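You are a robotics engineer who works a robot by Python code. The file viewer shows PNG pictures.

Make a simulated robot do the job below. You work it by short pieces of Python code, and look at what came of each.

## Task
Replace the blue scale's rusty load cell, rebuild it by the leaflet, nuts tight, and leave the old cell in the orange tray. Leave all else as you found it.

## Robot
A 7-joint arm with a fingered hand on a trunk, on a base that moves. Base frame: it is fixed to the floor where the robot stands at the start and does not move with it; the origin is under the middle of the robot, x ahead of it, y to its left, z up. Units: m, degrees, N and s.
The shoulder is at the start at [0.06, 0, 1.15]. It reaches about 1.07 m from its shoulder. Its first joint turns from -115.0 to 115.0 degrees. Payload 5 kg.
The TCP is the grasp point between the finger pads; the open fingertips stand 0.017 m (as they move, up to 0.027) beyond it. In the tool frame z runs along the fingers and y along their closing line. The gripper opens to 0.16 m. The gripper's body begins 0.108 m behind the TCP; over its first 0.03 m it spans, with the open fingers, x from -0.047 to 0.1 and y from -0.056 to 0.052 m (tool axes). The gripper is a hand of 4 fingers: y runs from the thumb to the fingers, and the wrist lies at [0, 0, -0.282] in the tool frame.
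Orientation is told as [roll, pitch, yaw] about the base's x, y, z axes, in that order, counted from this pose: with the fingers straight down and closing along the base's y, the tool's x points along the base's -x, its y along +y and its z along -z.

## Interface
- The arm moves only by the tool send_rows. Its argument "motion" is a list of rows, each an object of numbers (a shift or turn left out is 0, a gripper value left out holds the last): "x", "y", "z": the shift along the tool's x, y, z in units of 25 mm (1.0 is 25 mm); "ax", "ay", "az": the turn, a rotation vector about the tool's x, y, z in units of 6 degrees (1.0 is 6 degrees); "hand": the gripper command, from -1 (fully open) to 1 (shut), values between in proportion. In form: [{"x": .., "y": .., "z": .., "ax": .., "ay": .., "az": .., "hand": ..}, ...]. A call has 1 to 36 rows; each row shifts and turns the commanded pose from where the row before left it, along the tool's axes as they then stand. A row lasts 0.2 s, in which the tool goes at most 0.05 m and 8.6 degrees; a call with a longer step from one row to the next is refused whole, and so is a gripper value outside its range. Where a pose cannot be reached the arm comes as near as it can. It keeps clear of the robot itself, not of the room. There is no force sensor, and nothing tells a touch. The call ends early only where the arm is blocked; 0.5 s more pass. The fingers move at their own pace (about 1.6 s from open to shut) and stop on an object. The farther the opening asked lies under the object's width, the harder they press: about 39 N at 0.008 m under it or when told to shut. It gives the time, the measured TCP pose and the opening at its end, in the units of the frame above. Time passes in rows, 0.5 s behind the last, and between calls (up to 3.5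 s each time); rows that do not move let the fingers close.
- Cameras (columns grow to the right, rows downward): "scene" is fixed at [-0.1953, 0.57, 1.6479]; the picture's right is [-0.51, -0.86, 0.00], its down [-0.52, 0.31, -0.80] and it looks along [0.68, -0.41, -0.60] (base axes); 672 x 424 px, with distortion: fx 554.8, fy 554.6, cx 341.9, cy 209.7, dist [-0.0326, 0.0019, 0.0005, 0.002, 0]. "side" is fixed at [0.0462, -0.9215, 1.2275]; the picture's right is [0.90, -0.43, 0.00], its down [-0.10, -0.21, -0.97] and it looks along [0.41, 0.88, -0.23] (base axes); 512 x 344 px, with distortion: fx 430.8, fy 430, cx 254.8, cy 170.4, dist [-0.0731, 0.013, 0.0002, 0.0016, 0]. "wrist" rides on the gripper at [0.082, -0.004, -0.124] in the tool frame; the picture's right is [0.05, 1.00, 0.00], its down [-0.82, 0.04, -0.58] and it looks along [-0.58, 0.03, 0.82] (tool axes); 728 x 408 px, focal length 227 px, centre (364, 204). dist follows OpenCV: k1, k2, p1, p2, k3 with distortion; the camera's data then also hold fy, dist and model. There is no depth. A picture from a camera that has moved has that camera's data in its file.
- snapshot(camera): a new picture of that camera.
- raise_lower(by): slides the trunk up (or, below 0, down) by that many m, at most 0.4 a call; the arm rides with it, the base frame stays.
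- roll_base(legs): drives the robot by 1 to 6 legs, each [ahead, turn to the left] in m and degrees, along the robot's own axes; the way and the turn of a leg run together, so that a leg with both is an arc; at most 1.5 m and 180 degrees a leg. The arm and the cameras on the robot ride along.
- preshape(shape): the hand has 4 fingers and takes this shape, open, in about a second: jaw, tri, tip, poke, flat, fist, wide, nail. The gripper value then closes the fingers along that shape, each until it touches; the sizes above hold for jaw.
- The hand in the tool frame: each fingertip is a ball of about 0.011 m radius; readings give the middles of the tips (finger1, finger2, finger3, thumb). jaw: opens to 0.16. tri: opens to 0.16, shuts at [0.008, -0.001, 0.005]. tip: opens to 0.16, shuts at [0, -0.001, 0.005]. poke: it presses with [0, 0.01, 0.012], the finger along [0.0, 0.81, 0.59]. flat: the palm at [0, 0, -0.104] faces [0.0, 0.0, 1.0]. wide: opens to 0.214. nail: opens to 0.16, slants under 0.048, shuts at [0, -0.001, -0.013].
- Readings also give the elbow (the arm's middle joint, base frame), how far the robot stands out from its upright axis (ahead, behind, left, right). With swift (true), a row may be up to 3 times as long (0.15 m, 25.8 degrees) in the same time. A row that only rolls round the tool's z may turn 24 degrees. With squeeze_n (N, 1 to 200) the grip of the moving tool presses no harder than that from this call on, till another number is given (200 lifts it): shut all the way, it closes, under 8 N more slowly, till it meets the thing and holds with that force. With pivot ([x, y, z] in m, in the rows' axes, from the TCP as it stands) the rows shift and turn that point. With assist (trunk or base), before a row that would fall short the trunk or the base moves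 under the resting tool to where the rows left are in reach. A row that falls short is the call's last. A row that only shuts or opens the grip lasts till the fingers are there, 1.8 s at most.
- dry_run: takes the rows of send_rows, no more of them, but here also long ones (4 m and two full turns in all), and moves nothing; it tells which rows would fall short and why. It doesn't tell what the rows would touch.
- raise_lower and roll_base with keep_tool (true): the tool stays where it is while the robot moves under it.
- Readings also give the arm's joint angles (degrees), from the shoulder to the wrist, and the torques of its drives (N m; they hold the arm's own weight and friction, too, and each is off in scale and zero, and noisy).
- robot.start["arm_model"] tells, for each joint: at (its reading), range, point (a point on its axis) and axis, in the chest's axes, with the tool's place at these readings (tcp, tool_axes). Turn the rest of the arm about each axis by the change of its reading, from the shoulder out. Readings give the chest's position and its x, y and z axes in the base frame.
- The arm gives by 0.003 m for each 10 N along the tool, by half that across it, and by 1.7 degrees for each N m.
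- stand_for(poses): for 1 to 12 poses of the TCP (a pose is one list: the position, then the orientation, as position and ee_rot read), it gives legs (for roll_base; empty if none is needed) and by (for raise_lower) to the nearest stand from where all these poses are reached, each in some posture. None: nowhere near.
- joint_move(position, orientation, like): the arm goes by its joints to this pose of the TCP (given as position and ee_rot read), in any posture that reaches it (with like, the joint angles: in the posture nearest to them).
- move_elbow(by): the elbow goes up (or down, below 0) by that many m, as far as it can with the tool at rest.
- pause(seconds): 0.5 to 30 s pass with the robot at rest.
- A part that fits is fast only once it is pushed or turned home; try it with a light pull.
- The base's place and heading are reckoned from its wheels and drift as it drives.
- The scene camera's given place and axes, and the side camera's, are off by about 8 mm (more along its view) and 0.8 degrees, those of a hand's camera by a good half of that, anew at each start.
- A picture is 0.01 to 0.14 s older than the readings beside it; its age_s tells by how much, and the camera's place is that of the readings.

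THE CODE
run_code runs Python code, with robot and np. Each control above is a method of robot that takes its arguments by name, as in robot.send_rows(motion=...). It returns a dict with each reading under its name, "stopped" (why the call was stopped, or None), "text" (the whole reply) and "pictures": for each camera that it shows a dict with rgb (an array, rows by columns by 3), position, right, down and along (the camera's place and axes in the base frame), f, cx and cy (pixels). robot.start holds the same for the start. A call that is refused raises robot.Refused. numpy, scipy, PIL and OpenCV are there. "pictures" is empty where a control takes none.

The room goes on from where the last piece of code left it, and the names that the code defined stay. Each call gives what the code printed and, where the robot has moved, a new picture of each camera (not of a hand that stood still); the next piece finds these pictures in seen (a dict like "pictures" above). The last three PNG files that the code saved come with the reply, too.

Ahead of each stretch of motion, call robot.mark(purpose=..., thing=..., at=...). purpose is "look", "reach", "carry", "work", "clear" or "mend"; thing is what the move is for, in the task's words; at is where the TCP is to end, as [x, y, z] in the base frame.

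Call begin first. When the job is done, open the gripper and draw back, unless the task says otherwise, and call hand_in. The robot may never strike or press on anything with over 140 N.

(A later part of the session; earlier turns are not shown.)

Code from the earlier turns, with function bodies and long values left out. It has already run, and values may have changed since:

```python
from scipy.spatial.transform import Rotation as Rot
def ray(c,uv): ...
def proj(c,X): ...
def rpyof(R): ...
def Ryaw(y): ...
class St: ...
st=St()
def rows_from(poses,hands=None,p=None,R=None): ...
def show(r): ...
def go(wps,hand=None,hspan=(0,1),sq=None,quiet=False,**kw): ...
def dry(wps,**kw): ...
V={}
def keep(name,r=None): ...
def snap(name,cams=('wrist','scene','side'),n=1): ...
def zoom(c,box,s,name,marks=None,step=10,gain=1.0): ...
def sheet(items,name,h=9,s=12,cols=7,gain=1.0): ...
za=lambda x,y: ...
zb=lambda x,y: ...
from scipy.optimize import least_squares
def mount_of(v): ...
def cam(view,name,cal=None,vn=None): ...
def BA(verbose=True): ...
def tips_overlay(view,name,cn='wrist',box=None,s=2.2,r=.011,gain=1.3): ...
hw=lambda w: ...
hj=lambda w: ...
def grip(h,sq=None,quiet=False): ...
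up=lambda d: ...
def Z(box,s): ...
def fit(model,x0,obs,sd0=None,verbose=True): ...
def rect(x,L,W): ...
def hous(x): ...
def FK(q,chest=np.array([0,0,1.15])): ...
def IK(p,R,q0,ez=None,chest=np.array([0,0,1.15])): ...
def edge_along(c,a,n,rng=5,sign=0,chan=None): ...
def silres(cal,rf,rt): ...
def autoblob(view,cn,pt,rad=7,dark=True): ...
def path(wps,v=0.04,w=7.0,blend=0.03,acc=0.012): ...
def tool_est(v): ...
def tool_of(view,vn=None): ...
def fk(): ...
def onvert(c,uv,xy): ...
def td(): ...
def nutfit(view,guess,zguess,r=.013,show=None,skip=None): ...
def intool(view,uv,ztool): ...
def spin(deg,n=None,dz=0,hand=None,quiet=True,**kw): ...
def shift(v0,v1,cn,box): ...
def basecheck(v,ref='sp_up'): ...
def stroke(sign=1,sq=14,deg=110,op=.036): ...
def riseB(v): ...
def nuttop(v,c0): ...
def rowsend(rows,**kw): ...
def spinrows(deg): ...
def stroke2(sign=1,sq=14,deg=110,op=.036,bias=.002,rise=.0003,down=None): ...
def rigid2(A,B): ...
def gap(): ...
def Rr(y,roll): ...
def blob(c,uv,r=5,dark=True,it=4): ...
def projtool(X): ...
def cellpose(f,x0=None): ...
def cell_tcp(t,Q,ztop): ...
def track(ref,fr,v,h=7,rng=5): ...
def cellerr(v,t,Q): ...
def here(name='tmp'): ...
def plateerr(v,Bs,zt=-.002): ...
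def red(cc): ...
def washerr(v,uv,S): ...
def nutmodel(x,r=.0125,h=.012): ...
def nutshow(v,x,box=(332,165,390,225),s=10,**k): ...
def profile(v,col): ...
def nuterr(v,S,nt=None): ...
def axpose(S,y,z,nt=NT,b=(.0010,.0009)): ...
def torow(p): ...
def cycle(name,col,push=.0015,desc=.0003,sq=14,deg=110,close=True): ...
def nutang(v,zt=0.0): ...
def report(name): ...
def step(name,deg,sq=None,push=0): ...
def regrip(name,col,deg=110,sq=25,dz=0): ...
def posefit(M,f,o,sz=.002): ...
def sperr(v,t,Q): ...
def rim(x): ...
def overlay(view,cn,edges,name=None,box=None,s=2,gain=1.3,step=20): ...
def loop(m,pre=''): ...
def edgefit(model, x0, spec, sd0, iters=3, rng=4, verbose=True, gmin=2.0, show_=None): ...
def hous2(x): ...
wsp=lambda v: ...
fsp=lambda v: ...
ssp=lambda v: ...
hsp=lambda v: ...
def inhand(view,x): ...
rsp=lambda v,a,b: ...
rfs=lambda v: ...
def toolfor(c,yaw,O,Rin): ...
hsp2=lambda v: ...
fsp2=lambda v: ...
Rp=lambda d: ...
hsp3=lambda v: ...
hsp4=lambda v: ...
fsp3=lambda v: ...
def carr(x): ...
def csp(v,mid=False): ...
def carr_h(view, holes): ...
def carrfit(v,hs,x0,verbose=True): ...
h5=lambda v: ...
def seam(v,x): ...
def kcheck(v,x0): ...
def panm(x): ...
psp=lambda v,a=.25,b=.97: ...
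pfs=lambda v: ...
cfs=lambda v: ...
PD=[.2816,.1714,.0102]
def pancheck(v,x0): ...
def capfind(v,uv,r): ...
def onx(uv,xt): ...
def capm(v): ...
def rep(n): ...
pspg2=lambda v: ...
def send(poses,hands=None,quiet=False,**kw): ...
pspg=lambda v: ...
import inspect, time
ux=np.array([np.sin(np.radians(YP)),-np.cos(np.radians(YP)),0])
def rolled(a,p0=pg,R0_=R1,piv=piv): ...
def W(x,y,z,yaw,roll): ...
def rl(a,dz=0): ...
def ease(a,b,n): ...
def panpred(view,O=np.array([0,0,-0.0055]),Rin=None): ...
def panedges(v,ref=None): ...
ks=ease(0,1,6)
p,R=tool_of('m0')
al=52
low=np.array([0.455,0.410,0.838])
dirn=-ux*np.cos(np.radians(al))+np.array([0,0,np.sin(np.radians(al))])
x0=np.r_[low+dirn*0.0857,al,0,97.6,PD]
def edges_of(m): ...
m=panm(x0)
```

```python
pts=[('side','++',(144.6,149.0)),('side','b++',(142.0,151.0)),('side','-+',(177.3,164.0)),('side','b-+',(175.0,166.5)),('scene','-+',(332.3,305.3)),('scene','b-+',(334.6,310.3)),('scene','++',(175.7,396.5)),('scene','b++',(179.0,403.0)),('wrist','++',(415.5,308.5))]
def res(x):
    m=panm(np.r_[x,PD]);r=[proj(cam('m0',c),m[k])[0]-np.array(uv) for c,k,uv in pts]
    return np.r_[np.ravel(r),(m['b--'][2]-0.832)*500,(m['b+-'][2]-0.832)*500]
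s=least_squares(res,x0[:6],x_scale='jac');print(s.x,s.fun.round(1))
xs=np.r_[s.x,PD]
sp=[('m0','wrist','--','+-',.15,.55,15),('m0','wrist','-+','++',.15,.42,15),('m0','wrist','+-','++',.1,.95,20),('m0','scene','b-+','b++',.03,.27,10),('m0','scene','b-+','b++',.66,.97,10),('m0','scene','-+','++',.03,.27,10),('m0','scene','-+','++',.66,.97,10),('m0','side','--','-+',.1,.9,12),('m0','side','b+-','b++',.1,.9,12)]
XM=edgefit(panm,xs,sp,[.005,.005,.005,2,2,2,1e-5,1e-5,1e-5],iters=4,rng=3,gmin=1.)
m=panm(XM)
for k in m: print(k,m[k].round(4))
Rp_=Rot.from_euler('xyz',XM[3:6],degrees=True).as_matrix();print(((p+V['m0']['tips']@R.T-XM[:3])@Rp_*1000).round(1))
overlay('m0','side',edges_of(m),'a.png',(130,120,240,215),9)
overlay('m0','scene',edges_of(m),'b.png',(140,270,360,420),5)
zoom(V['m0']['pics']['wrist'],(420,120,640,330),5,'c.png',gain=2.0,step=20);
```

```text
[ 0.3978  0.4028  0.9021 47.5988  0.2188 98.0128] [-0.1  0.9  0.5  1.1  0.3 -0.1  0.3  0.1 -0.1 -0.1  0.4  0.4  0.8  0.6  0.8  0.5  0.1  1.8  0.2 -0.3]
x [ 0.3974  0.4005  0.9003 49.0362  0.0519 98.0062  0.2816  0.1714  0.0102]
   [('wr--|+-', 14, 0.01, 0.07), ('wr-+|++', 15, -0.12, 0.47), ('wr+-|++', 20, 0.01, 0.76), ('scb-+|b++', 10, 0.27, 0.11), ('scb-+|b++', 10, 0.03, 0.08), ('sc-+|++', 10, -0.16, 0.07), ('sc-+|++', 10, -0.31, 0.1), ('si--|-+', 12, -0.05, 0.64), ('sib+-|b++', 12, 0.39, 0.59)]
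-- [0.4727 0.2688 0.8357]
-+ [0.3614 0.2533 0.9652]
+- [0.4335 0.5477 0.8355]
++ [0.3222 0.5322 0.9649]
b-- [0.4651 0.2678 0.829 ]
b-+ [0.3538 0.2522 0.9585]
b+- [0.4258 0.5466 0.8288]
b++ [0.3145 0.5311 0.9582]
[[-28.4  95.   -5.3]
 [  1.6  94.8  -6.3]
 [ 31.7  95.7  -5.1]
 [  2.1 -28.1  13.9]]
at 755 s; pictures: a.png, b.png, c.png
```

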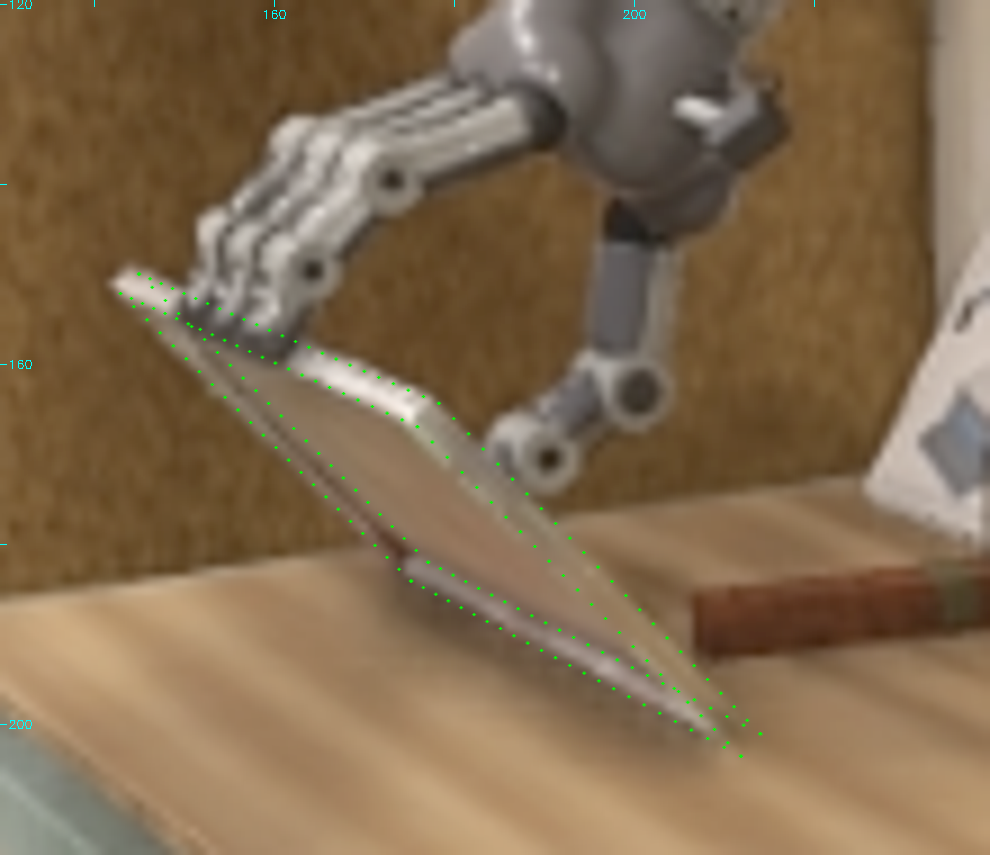

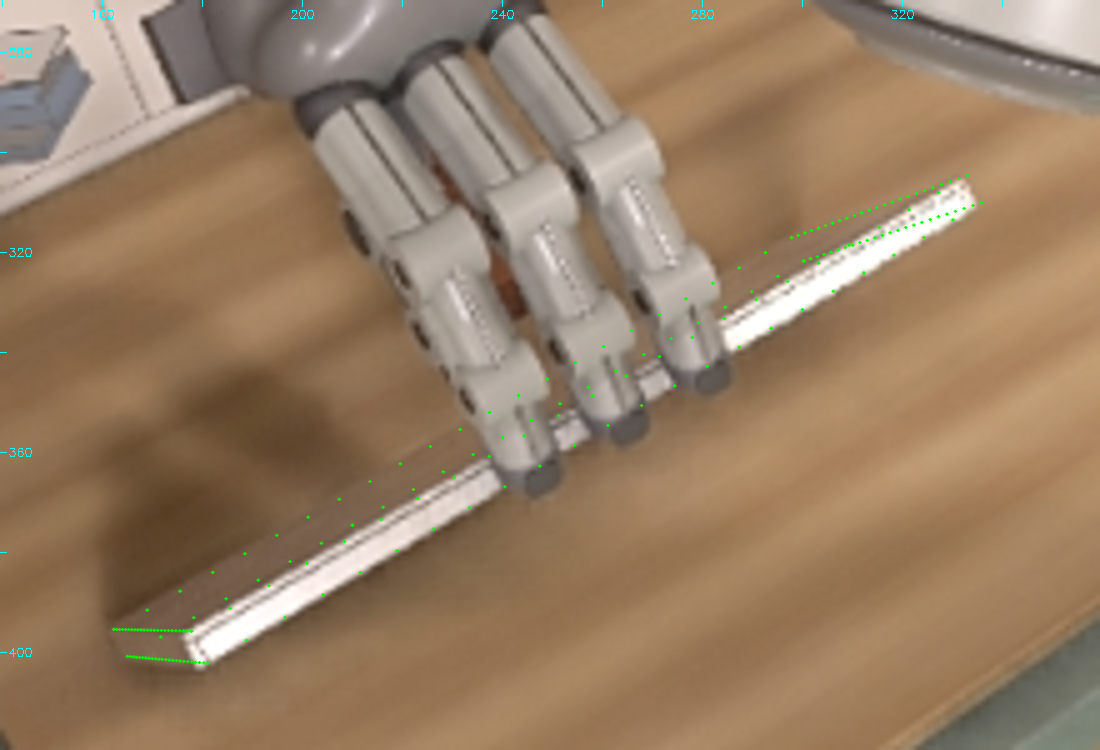

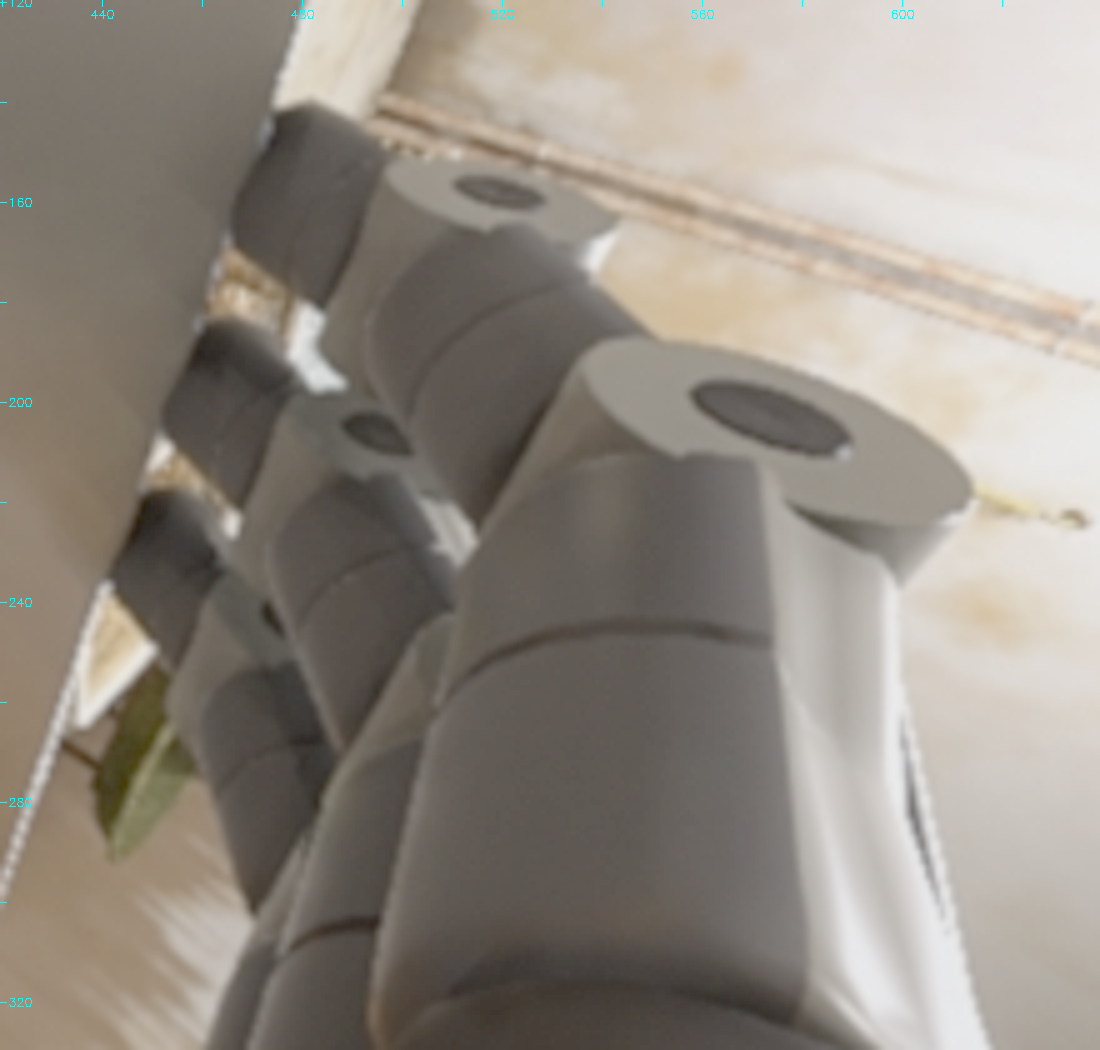

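```python
def tri(obs):
    A=np.zeros((3,3));b=np.zeros(3)
    for v,c,uv in obs:
        cc=cam(v,c);d=np.ravel(ray(cc,*uv)) if True else None;d=d/np.linalg.norm(d);M=np.eye(3)-np.outer(d,d);A+=M;b+=M@cc['position']
    return np.linalg.solve(A,b)
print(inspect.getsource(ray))
print('leaflet TL',tri([('n0','scene',(54.5,174)),('n0','side',(257.5,105))]))
print('leaflet TR',tri([('n0','scene',(253,109)),('n0','side',(334,113))]))
print('leaflet BL',tri([('n0','scene',(119.5,322)),('n0','side',(226,174))]))
m=panm(XM);YM=98.0
um=np.array([np.sin(np.radians(YM)),-np.cos(np.radians(YM)),0]);am=np.array([np.cos(np.radians(YM)),np.sin(np.radians(YM)),0])
A0=(m['b--']+m['b+-'])/2;print(A0);A0=A0+um*0.001;A0[2]=0.832
def rotA(a):  # + = pan steeper
    return Rot.from_rotvec(am*np.radians(a)).as_matrix()
print(rotA(10)@np.array([0,0,1.]))
PC0,RC0=st.p.copy(),st.R.copy()
def steep(a): 
    Q=rotA(a);return A0+Q@(PC0-A0),Q@RC0
for a in (0,10,17,24):
    p_,R_=steep(a);print(a,p_.round(4),rpyof(R_),'wrist',(p_-R_[:,2]*.282).round(3))
dry([steep(8),steep(16),steep(24)],w=3);
```

```text
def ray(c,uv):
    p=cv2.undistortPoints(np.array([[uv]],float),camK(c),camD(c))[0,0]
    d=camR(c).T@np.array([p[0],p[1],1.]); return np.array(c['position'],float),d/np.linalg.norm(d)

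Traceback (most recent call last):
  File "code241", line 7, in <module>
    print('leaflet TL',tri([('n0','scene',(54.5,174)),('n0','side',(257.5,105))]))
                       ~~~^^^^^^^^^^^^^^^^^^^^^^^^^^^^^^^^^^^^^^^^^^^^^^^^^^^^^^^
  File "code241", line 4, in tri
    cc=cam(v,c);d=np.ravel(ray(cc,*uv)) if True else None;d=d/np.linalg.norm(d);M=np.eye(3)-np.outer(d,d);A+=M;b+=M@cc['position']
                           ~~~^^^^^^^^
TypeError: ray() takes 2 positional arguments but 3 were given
at 755 s; pictures: none, as the robot has not moved
```

```python
def tri2(obs):
    A=np.zeros((3,3));b=np.zeros(3)
    for v,c,uv in obs:
        o,d=ray(cam(v,c),uv);M=np.eye(3)-np.outer(d,d);A+=M;b+=M@o
    return np.linalg.solve(A,b)
print('leaflet TL',tri2([('n0','scene',(54.5,174)),('n0','side',(257.5,105))]))
print('leaflet TR',tri2([('n0','scene',(253,109)),('n0','side',(334,113))]))
print('leaflet BL',tri2([('n0','scene',(119.5,322)),('n0','side',(226,174))]))
m=panm(XM);YM=98.0
um=np.array([np.sin(np.radians(YM)),-np.cos(np.radians(YM)),0]);am=np.array([np.cos(np.radians(YM)),np.sin(np.radians(YM)),0])
A0=(m['b--']+m['b+-'])/2;print(A0);A0=A0+um*0.001;A0[2]=0.832
def rotA(a):  # + = pan steeper
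    return Rot.from_rotvec(am*np.radians(a)).as_matrix()
print(rotA(10)@np.array([0,0,1.]))
PC0,RC0=st.p.copy(),st.R.copy()
def steep(a): 
    Q=rotA(a);return A0+Q@(PC0-A0),Q@RC0
for a in (0,10,17,24):
    p_,R_=steep(a);print(a,p_.round(4),rpyof(R_),'wrist',(p_-R_[:,2]*.282).round(3))
dry([steep(8),steep(16),steep(24)],w=3);
for j in robot.start['arm_model']['joints'] if 'joints' in robot.start['arm_model'] else []: print(j['range'])
```

```text
leaflet TL [0.7798 0.5919 1.0985]
leaflet TR [0.8406 0.1762 1.0968]
leaflet BL [0.6331 0.5718 0.8385]
[0.4454 0.4072 0.8289]
[0.172  0.0242 0.9848]
0 [0.3892 0.4013 0.9214] [42.25  0.   97.6 ] wrist [0.577 0.426 1.13 ]
10 [0.4054 0.4036 0.93  ] [52.2498  0.0695 97.6061] wrist [0.626 0.433 1.103]
17 [0.4175 0.4053 0.9343] [59.2496  0.1169 97.6175] wrist [0.658 0.438 1.079]
24 [0.4301 0.407  0.9371] [66.2495  0.1627 97.6346] wrist [0.686 0.442 1.051]
11 would fall short: row 9 (row 9: joint 6 at its end (1 is at the shoulder); short by 0.003 m and 2.0 degrees; no clear posture reaches the last pose from here; it does with the base 0.1 m ahead and 0.0 to the left; it does with the tool turned by [6.0, 1.0, -14.0] degrees about the base axes; with assist the robot looks for a place from which the rows are in reach)
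fingertips at the last pose, as now bent (base frame): [[0.399, 0.372, 0.997], [0.395, 0.401, 0.997], [0.39, 0.431, 0.998], [0.443, 0.408, 0.892]]
at 755 s; pictures: scene, wrist, side
```

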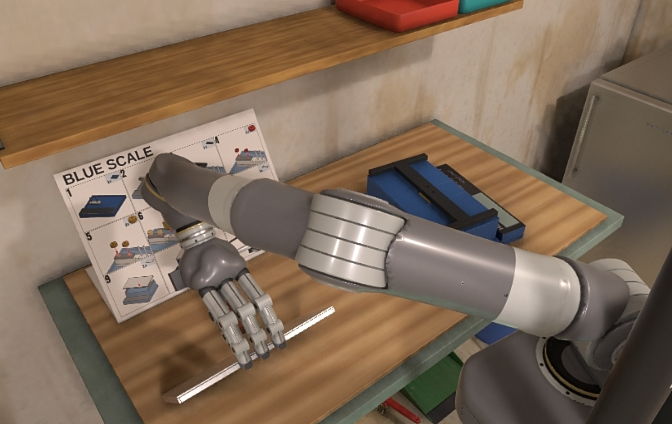

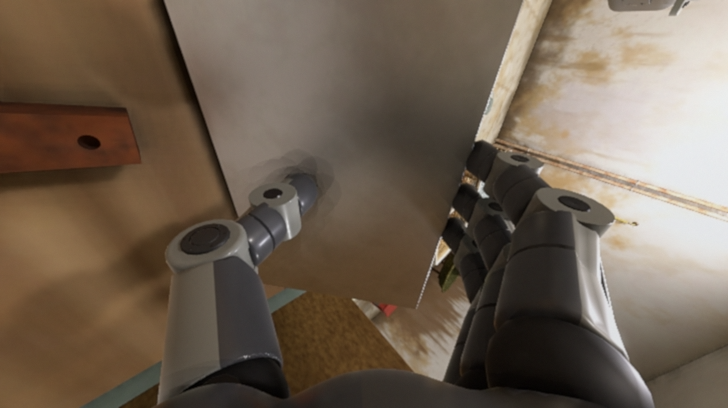

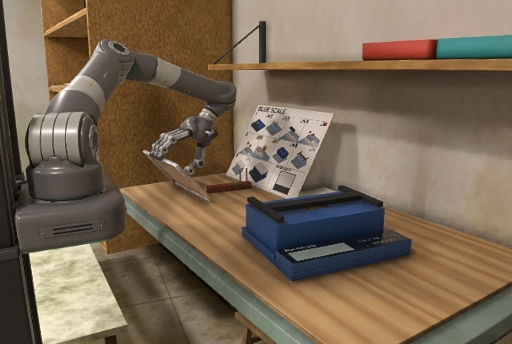

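```python
poses=[steep(a) for a in ease(0,16,8)]
r=robot.dry_run(motion=rows_from(poses));print(r['text'])
assert 'every row is in reach' in r['text']
robot.mark(purpose='mend',thing='pan',at=[float(v) for v in poses[-1][0].round(3)])
send(poses)
snap('m1',n=2);td()
def panfit2(v,x0,verbose=True):
    sp=[(v,'wrist','--','+-',.15,.55,15),(v,'wrist','-+','++',.15,.42,15),(v,'wrist','+-','++',.1,.95,20),(v,'scene','b-+','b++',.03,.27,10),(v,'scene','b-+','b++',.7,.97,10),(v,'scene','-+','++',.03,.27,10),(v,'scene','-+','++',.7,.97,10),(v,'side','--','-+',.1,.9,12),(v,'side','b+-','b++',.1,.9,12)]
    x=edgefit(panm,x0,sp,[.005,.005,.005,2,2,2,1e-5,1e-5,1e-5],iters=4,rng=3,gmin=1.)
    p,R=tool_of(v);Rp_=Rot.from_euler('xyz',x[3:6],degrees=True).as_matrix();print(((p+V[v]['tips']@R.T-x[:3])@Rp_*1000).round(1))
    m=panm(x);print('A',((m['b--']+m['b+-'])/2).round(4));return x
def panat(al,A=None,yaw=98.0):
    A=np.array([0.4454,0.4072,0.8295]) if A is None else A
    Rp_=Rot.from_euler('xyz',[al,0,yaw],degrees=True).as_matrix();return np.r_[A+Rp_@[0,0.0857,0.0102],al,0,yaw,PD]
X1=panfit2('m1',panat(65))
overlay('m1','side',edges_of(panm(X1)),'a.png',(140,110,260,215),8);
```

```text
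every row is in reach
fingertips at the last pose, as now bent (base frame): [[0.376, 0.369, 0.988], [0.372, 0.398, 0.987], [0.368, 0.428, 0.988], [0.434, 0.407, 0.891]]
t 757.0 pos [0.418, 0.4065, 0.9433] rot [56.6, -0.3, 97.7] w 0.0919 stopped None
  err mm [2.214  1.4686 9.5034] q [-42.2, 64.1, -13.2, 51.7, -38.8, 163.5, 129.8] tq [0.35, -15.55, -3.02, -3.28, -0.81, -2.74, -0.05]
  f2 [-0.0001  0.0692  0.008 ] thumb [ 0.0005 -0.044   0.0057] gap 0.0906 idle [0.0689 0.007 ]
x [ 0.4175  0.4042  0.9122 65.8717 -0.1184 98.169   0.2816  0.1714  0.0102]
   [('wr--|+-', 14, -0.02, 0.12), ('wr-+|++', 15, -0.23, 0.66), ('wr+-|++', 20, 0.14, 0.61), ('scb-+|b++', 10, -0.14, 1.04), ('scb-+|b++', 10, 0.12, 0.15), ('sc-+|++', 10, -0.05, 0.78), ('sc-+|++', 10, -0.58, 0.1), ('si--|-+', 12, -0.03, 0.14), ('sib+-|b++', 12, 0.47, 0.33)]
[[-27.9  93.9  -5.1]
 [  2.4  94.1  -5.9]
 [ 31.7  93.7  -4.8]
 [  1.6 -17.3  14.6]]
A [0.4429 0.408  0.8298]
at 757 s; pictures: scene, wrist, side, a.png
```

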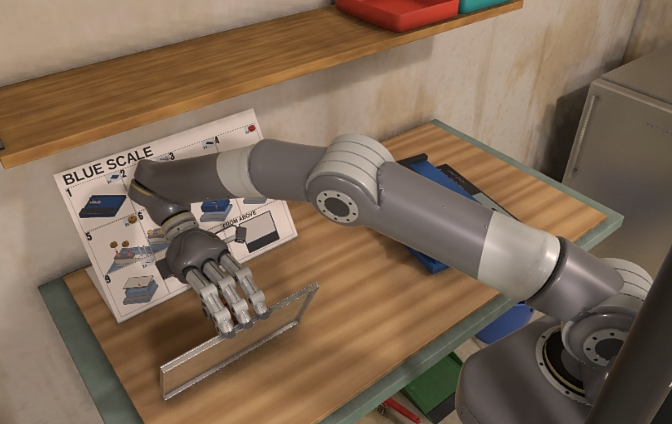

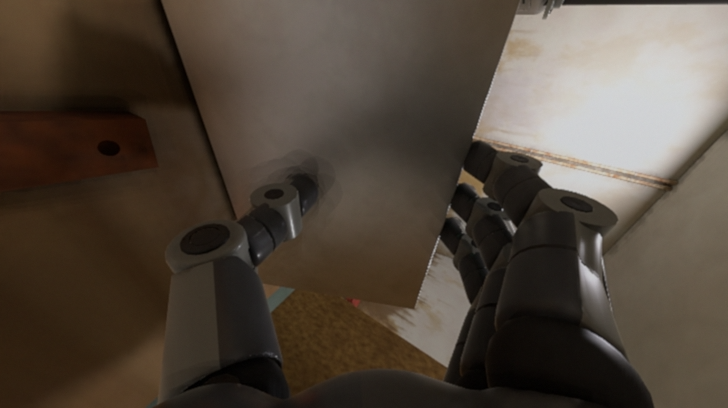

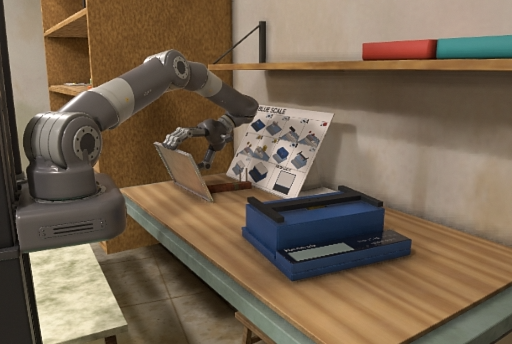

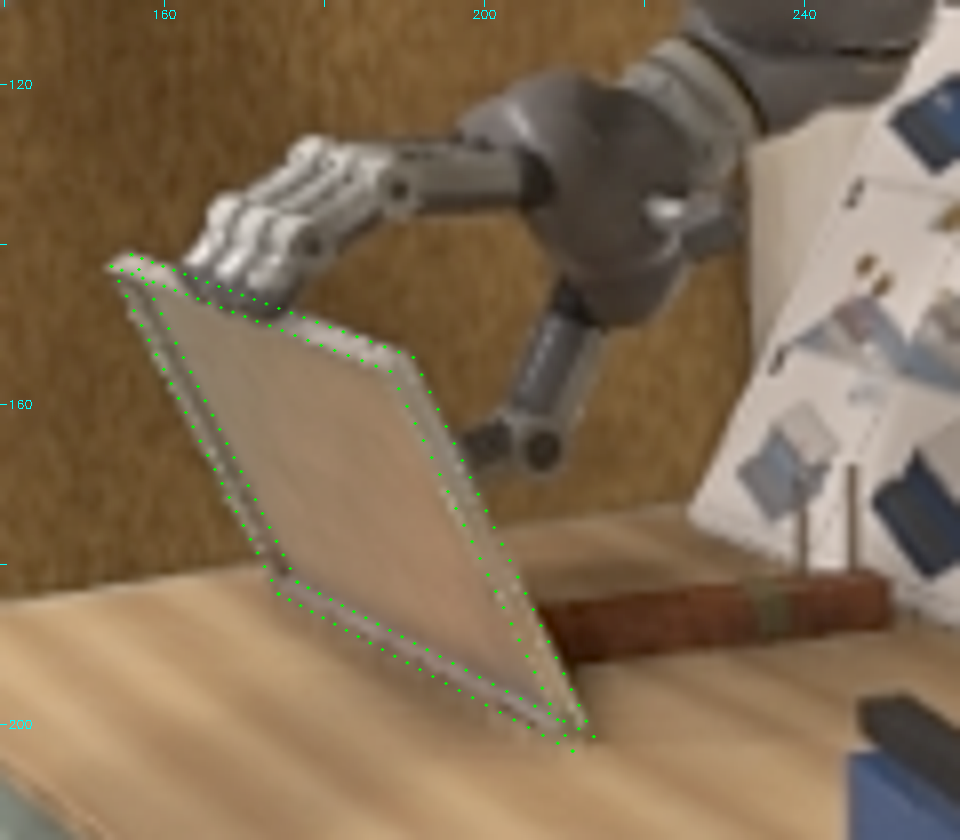

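```python
def sdir(al): return -um*np.cos(np.radians(al))+np.array([0,0,np.sin(np.radians(al))])
def ndir(al): return um*np.sin(np.radians(al))+np.array([0,0,np.cos(np.radians(al))])
p1=st.p-0.002*sdir(66)+0.001*ndir(66);R1_=st.R.copy()
send([(p1,R1_)]*2+[(p1+0.0005*ndir(66),R1_),(p1+0.001*ndir(66),R1_),(p1+0.0015*ndir(66),R1_)],[1.0,1.0,hw(0.124),hw(0.124),hw(0.124)])
snap('m2',n=2);td();print(st.last['fingertips'])
X2=panfit2('m2',panat(65,np.array([0.4435,0.408,0.8298])))
overlay('m2','side',edges_of(panm(X2)),'a.png',(140,110,260,215),8);
```

```text
t 759.0 pos [0.4163, 0.4056, 0.9359] rot [58.2, -0.2, 97.7] w 0.1267 stopped None
  err mm [-2.5532  0.1375  2.9137] q [-38.6, 64.9, -5.1, 50.9, -40.7, 160.6, 135.5] tq [1.27, -24.82, -2.94, -6.41, -0.35, -1.26, 0.05]
  f2 [-0.0002  0.0735  0.0064] thumb [-0.0004 -0.0747  0.0043] gap 0.1256 idle [0.0741 0.0044]
[[0.0298, 0.0741, 0.0044], [-0.0002, 0.0735, 0.0064], [-0.03, 0.0739, 0.0063], [-0.0004, -0.0747, 0.0043]]
x [ 0.4171  0.4036  0.9125 64.1302 -0.254  97.8976  0.2816  0.1714  0.0102]
   [('wr--|+-', 14, 0.01, 0.45), ('wr-+|++', 15, -0.09, 0.45), ('wr+-|++', 20, -0.0, 0.45), ('scb-+|b++', 10, 0.28, 0.71), ('scb-+|b++', 10, 0.12, 0.14), ('sc-+|++', 10, 0.18, 1.0), ('sc-+|++', 10, -0.56, 0.08), ('si--|-+', 12, -0.1, 0.13), ('sib+-|b++', 12, 0.55, 0.37)]
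[[-27.1  94.3  -2.4]
 [  2.9  93.5  -4.2]
 [ 32.7  93.8  -4.1]
 [  2.8 -53.7  13.2]]
A [0.445  0.4079 0.8309]
at 759 s; pictures: scene, wrist, side, a.png
```

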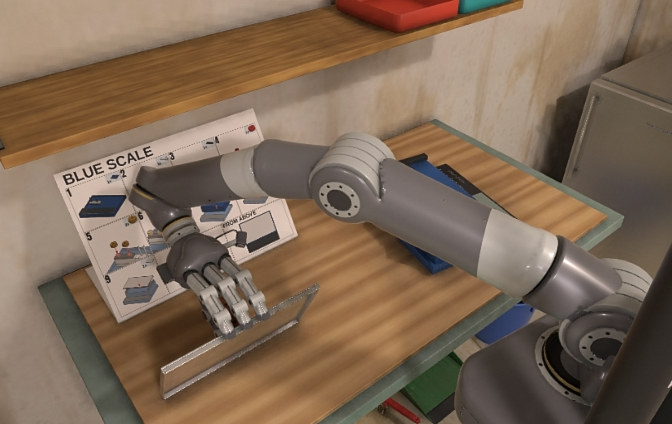

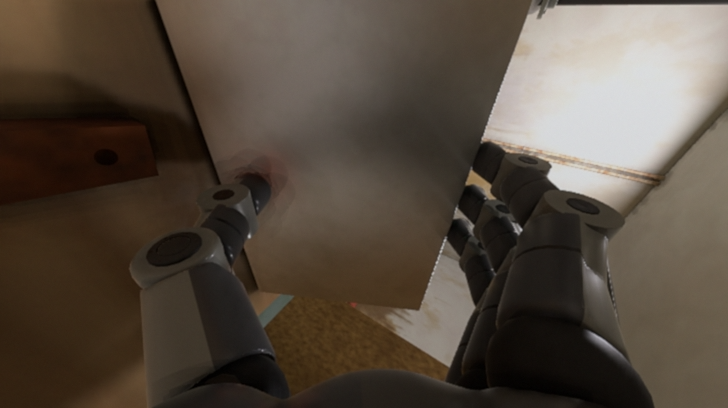

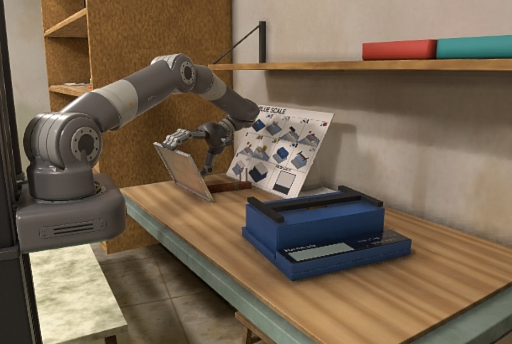

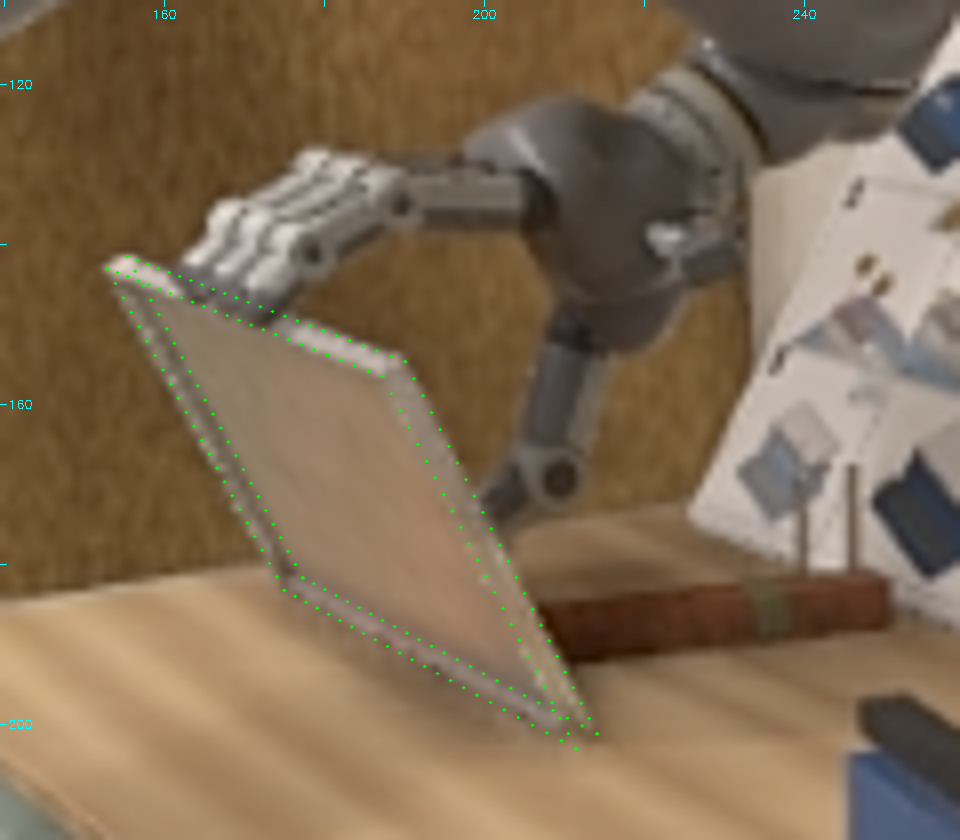

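```python
zoom(V['m2']['pics']['side'],(190,20,300,140),8,'a.png',gain=1.5)
zoom(V['m2']['pics']['scene'],(0,60,260,260),4,'b.png',gain=1.3,step=20)
zoom(V['m0']['pics']['side'],(170,40,270,140),8,'c.png',gain=1.5)
for v in ['m0','m2']:
    p,R=tool_of(v);w=p-R[:,2]*.282;print(v,w,proj(cam(v,'side'),w),proj(cam(v,'scene'),w),np.linalg.norm(w-cam(v,'side')['position']),(w-cam(v,'side')['position'])@cam(v,'side')['along'])
```

```text
m0 [0.5706 0.4244 1.1447] [[223.3064  96.0071]] [[175.3014 184.4929]] 1.4547557378339069 1.4296080241099143
m2 [0.6539 0.4375 1.0843] [[244.6815 112.678 ]] [[159.8536 191.6035]] 1.5035216239670723 1.489709711506963
at 759 s; pictures: a.png, b.png, c.png
```

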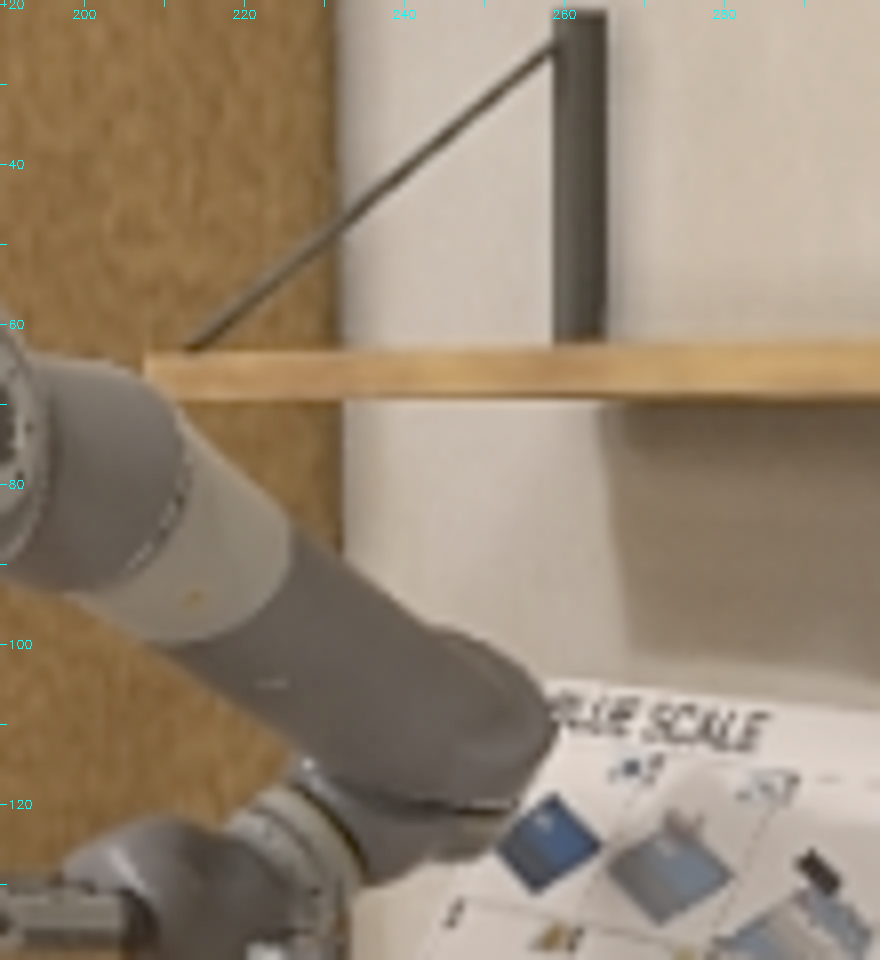

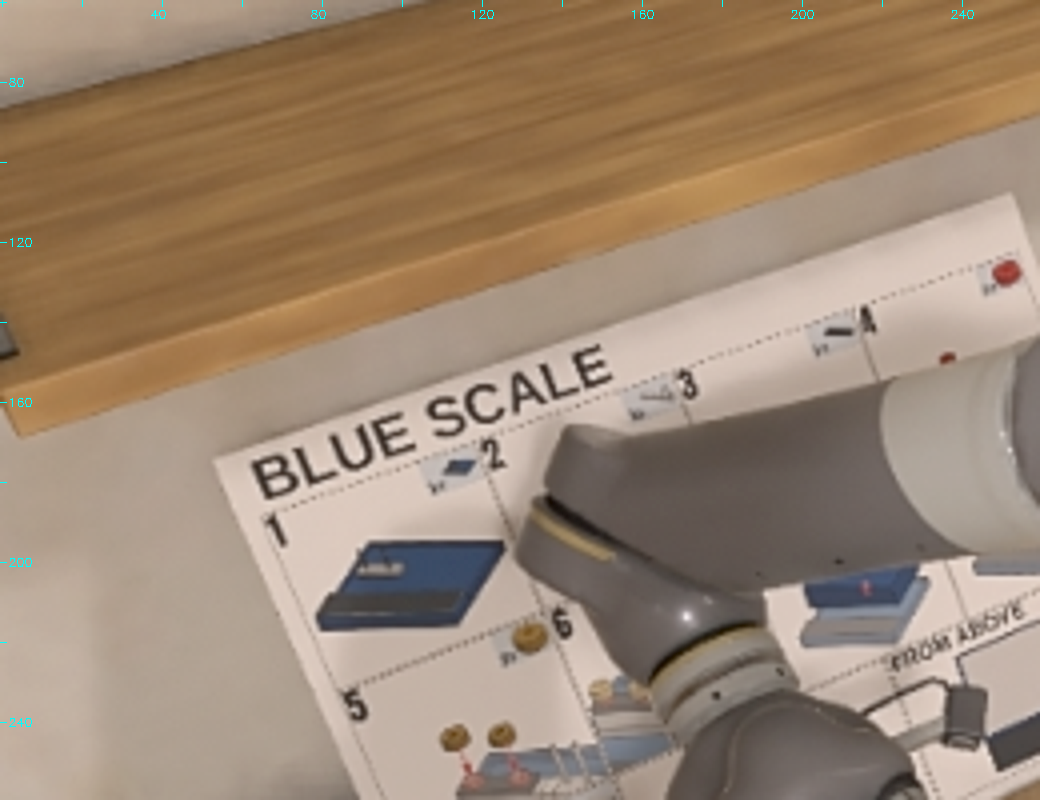

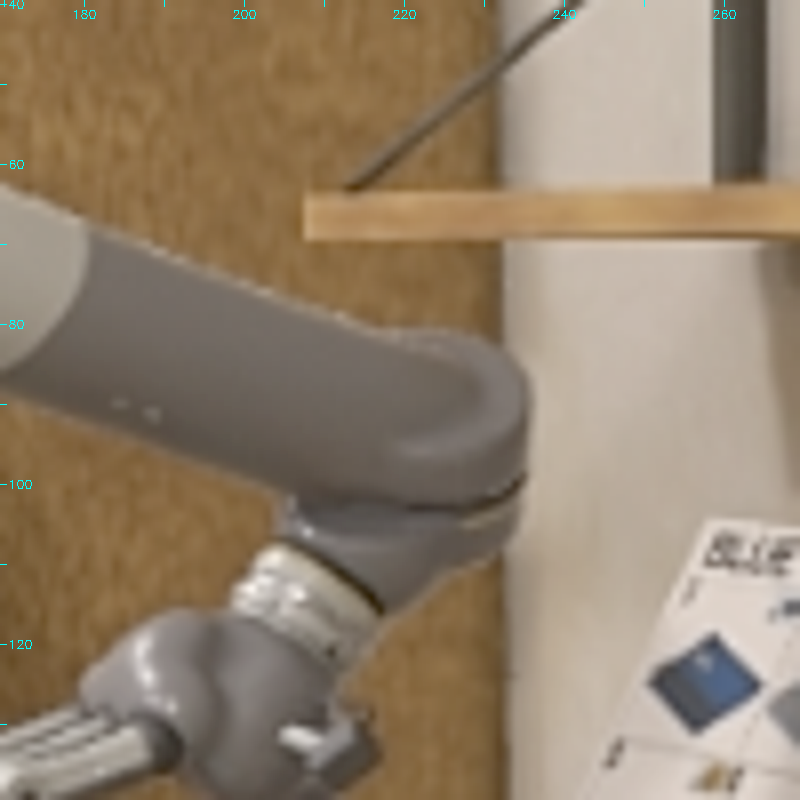

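```python
S0=tri2([('m2','scene',(4.5,168.5)),('m2','side',(207.5,69.3))]);print('shelf lower front corner',S0)
o,d=ray(cam('m2','scene'),(260,88.5));S1=o+d*(S0[2]-o[2])/d[2];print(S1)
o,d=ray(cam('m2','scene'),(522,8));S2=o+d*(S0[2]-o[2])/d[2];print(S2)
sd=(S1-S0)/np.linalg.norm(S1-S0);print(sd)
def shelfd(w):
    nrm=np.array([-sd[1],sd[0],0]);h=(w-S0)@nrm  # + into shelf
    dz=max(S0[2]-w[2],w[2]-S0[2]-0.021,0);return np.hypot(min(h,0),dz)
FT=np.array([0,0.0738,0.0058])
PC2,RC2=st.p.copy(),st.R.copy();FC=PC2+RC2@FT;print('FC',FC,rpyof(RC2))
def aboutF(rho,F=None,ft=FT,yaw=98.0):
    F=FC if F is None else F;R=rotA(rho-58.25)@RC2;return F-R@ft,R
for rho in (58,50,45,40,35,30,25,20,10,0,-10,-20):
    p_,R_=aboutF(rho);w=p_-R_[:,2]*.282;print(rho,p_.round(3),w.round(3),'shelf %.3f'%shelfd(w))
```

```text
shelf lower front corner [0.5954 0.6454 1.2342]
[0.6491 0.2322 1.2342]
[ 0.7452 -0.4978  1.2342]
[ 0.1289 -0.9917  0.    ]
FC [0.3755 0.3998 0.9927] [58.2496  0.1103 97.6155]
58 [0.419 0.405 0.933] [0.656 0.437 1.083] shelf 0.152
50 [0.427 0.407 0.94 ] [0.641 0.435 1.121] shelf 0.113
45 [0.431 0.407 0.945] [0.629 0.434 1.144] shelf 0.090
40 [0.435 0.408 0.95 ] [0.615 0.432 1.166] shelf 0.069
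35 [0.439 0.408 0.955] [0.599 0.429 1.186] shelf 0.054
30 [0.442 0.409 0.961] [0.581 0.427 1.205] shelf 0.051
25 [0.444 0.409 0.967] [0.562 0.424 1.222] shelf 0.062
20 [0.446 0.409 0.973] [0.542 0.421 1.238] shelf 0.082
10 [0.448 0.41  0.986] [0.497 0.415 1.263] shelf 0.127
0 [0.449 0.41  0.998] [0.449 0.408 1.28 ] shelf 0.178
-10 [0.446 0.409 1.011] [0.398 0.401 1.289] shelf 0.230
-20 [0.442 0.409 1.023] [0.347 0.394 1.288] shelf 0.281
at 759 s; pictures: none, as the robot has not moved
```

```python
AC=A0+np.array([0,0.001,0.0013])
def delta(rho): return float(np.interp(-rho,[-58.25,-46,-36,-26,-10,20],[0,-3,-6,-6,-1,1]))
def swing(rho,ex=0.0):
    v=rotA(delta(rho))@(FC-AC);F=AC+v-ex*sdir(64+delta(rho));return aboutF(rho,F)
for rho in (58,52,46,41,36,31,26,20,10,0,-10,-20):
    p_,R_=swing(rho);w=p_-R_[:,2]*.282;print(rho,p_.round(3),w.round(3),'shelf %.3f'%shelfd(w))
poses=[swing(r_) for r_ in np.linspace(58.25,-20,27)[1:]]
r=robot.dry_run(motion=rows_from(poses));print(r['text'])
```

```text
58 [0.419 0.405 0.933] [0.656 0.437 1.083] shelf 0.152
52 [0.421 0.406 0.936] [0.641 0.435 1.11 ] shelf 0.124
46 [0.422 0.406 0.94 ] [0.623 0.433 1.136] shelf 0.099
41 [0.422 0.406 0.943] [0.606 0.43  1.155] shelf 0.081
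36 [0.422 0.406 0.946] [0.586 0.428 1.174] shelf 0.071
31 [0.425 0.406 0.951] [0.569 0.425 1.193] shelf 0.068
26 [0.428 0.407 0.957] [0.55  0.423 1.211] shelf 0.077
20 [0.435 0.408 0.967] [0.531 0.42  1.232] shelf 0.093
10 [0.446 0.409 0.984] [0.494 0.415 1.262] shelf 0.130
0 [0.448 0.41  0.998] [0.448 0.408 1.28 ] shelf 0.179
-10 [0.447 0.409 1.012] [0.399 0.401 1.289] shelf 0.229
-20 [0.445 0.409 1.025] [0.35  0.394 1.29 ] shelf 0.278
would fall short: row 26 (row 26: joint 1, 7 at its end (1 is at the shoulder); short by 0.004 m and 3.0 degrees; another posture of the arm reaches the last pose; with assist the robot looks for a place from which the rows are in reach)
fingertips at the last pose, as now bent (base frame): [[0.382, 0.369, 0.992], [0.378, 0.399, 0.992], [0.374, 0.429, 0.993], [0.516, 0.417, 1.046]]
at 759 s; pictures: scene, wrist, side
```

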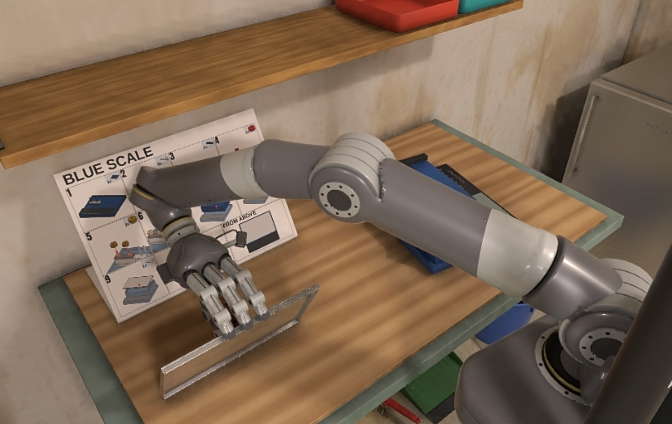

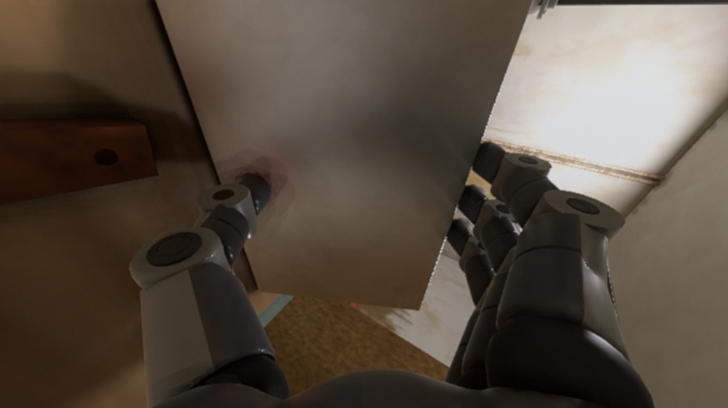

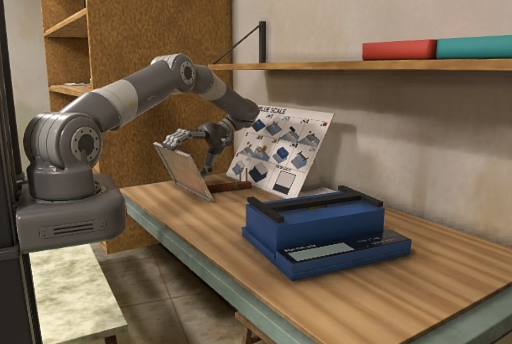

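```python
robot.mark(purpose='mend',thing='pan',at=[0.448,0.41,0.998])
send([swing(r_) for r_ in ease(58.25,44,10)])
def chk(v,al,A=None):
    snap(v,n=2);p,R=tool_of(v);T=V[v]['tips'];Fa=p+R@T[:3].mean(0);Fn=st.p+st.R@FT
    d=(Fa-Fn+np.array([0,0.001,0.0013]));print('F',Fa.round(4),'tips',T[:3].mean(0),'defl s %.1f n %.1f'%(d@sdir(al)*1000,d@ndir(al)*1000),'dist %.1f'%(1000*np.hypot((Fa-A0)@um,Fa[2]-A0[2])))
    x=panfit2(v,panat(al,np.array([0.4445,0.408,0.8303]) if A is None else A))
    overlay(v,'side',edges_of(panm(x)),'a.png',(140,50,260,215),6);return x
X3=chk('m3',61.3)
```

```text
t 761.3 pos [0.4219, 0.4045, 0.9392] rot [44.2, -0.1, 97.6] w 0.1236 stopped None
  err mm [-0.4018 -1.4472 -1.5939] q [-46.8, 55.1, -17.3, 63.3, -17.3, 132.9, 151.3] tq [0.49, -26.59, -3.32, -6.26, 0.34, 1.5, -0.05]
F [0.3666 0.3985 0.9842] tips [-0.0005  0.0719  0.0067] defl s -2.6 n -0.2 dist 172.1
x [ 0.4129  0.4065  0.9096 61.1042  0.1696 98.5615  0.2816  0.1714  0.0102]
   [('wr--|+-', 12, 0.01, 1.07), ('wr-+|++', 15, -0.01, 0.96), ('wr+-|++', 20, -0.02, 1.22), ('scb-+|b++', 10, 0.36, 0.43), ('scb-+|b++', 10, -0.63, 0.28), ('sc-+|++', 10, -1.3, 1.04), ('sc-+|++', 10, 0.73, 0.77), ('si--|-+', 12, -0.51, 1.16), ('sib+-|b++', 12, 0.24, 0.96)]
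[[-30.6  89.   -5.2]
 [ -1.7  88.   -4.4]
 [ 28.7  87.   -5.3]
 [ -3.3 -51.4  40.1]]
A [0.445  0.4111 0.8296]
at 761 s; pictures: scene, wrist, side, a.png
```

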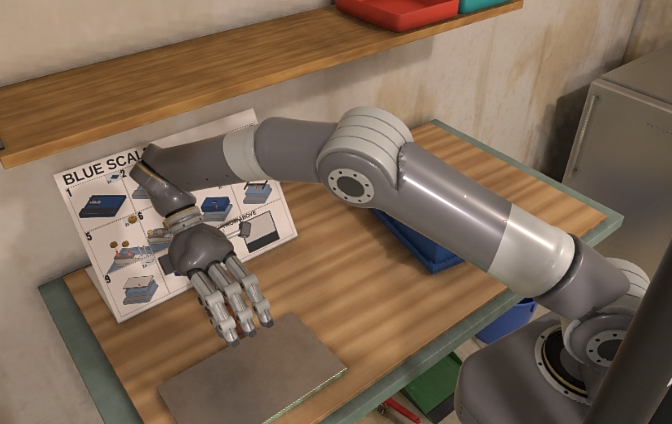

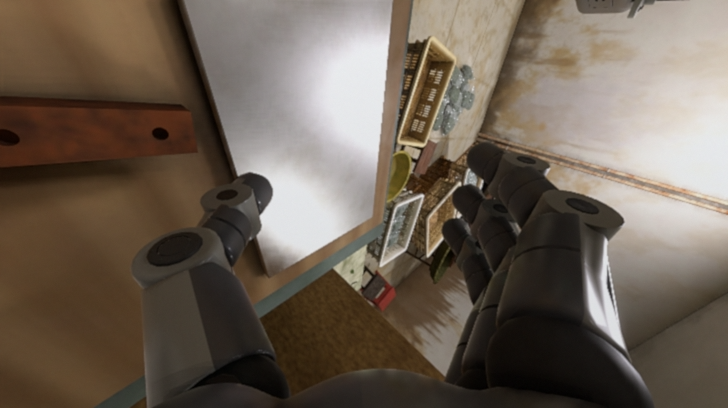

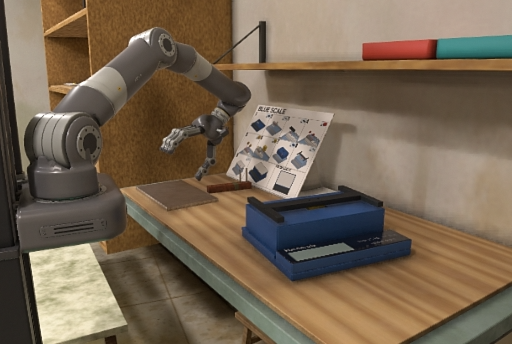

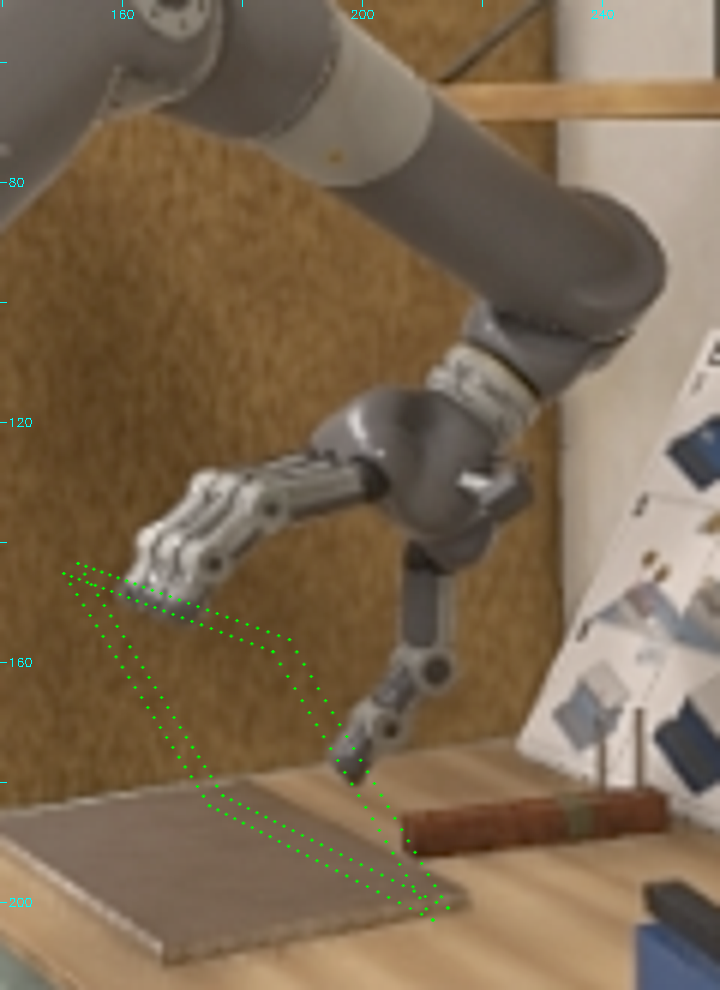

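```python
snap('m3',n=3)
zoom(V['m3']['pics']['scene'],(130,290,430,424),4.5,'a.png',gain=1.3,step=10)
zoom(V['m3']['pics']['side'],(110,165,260,275),8,'b.png',gain=1.5,step=10)
zoom(V['m3']['pics']['wrist'],(300,0,728,408),3,'c.png',gain=1.5,step=20);
```

```text
at 761 s; pictures: a.png, b.png, c.png
```

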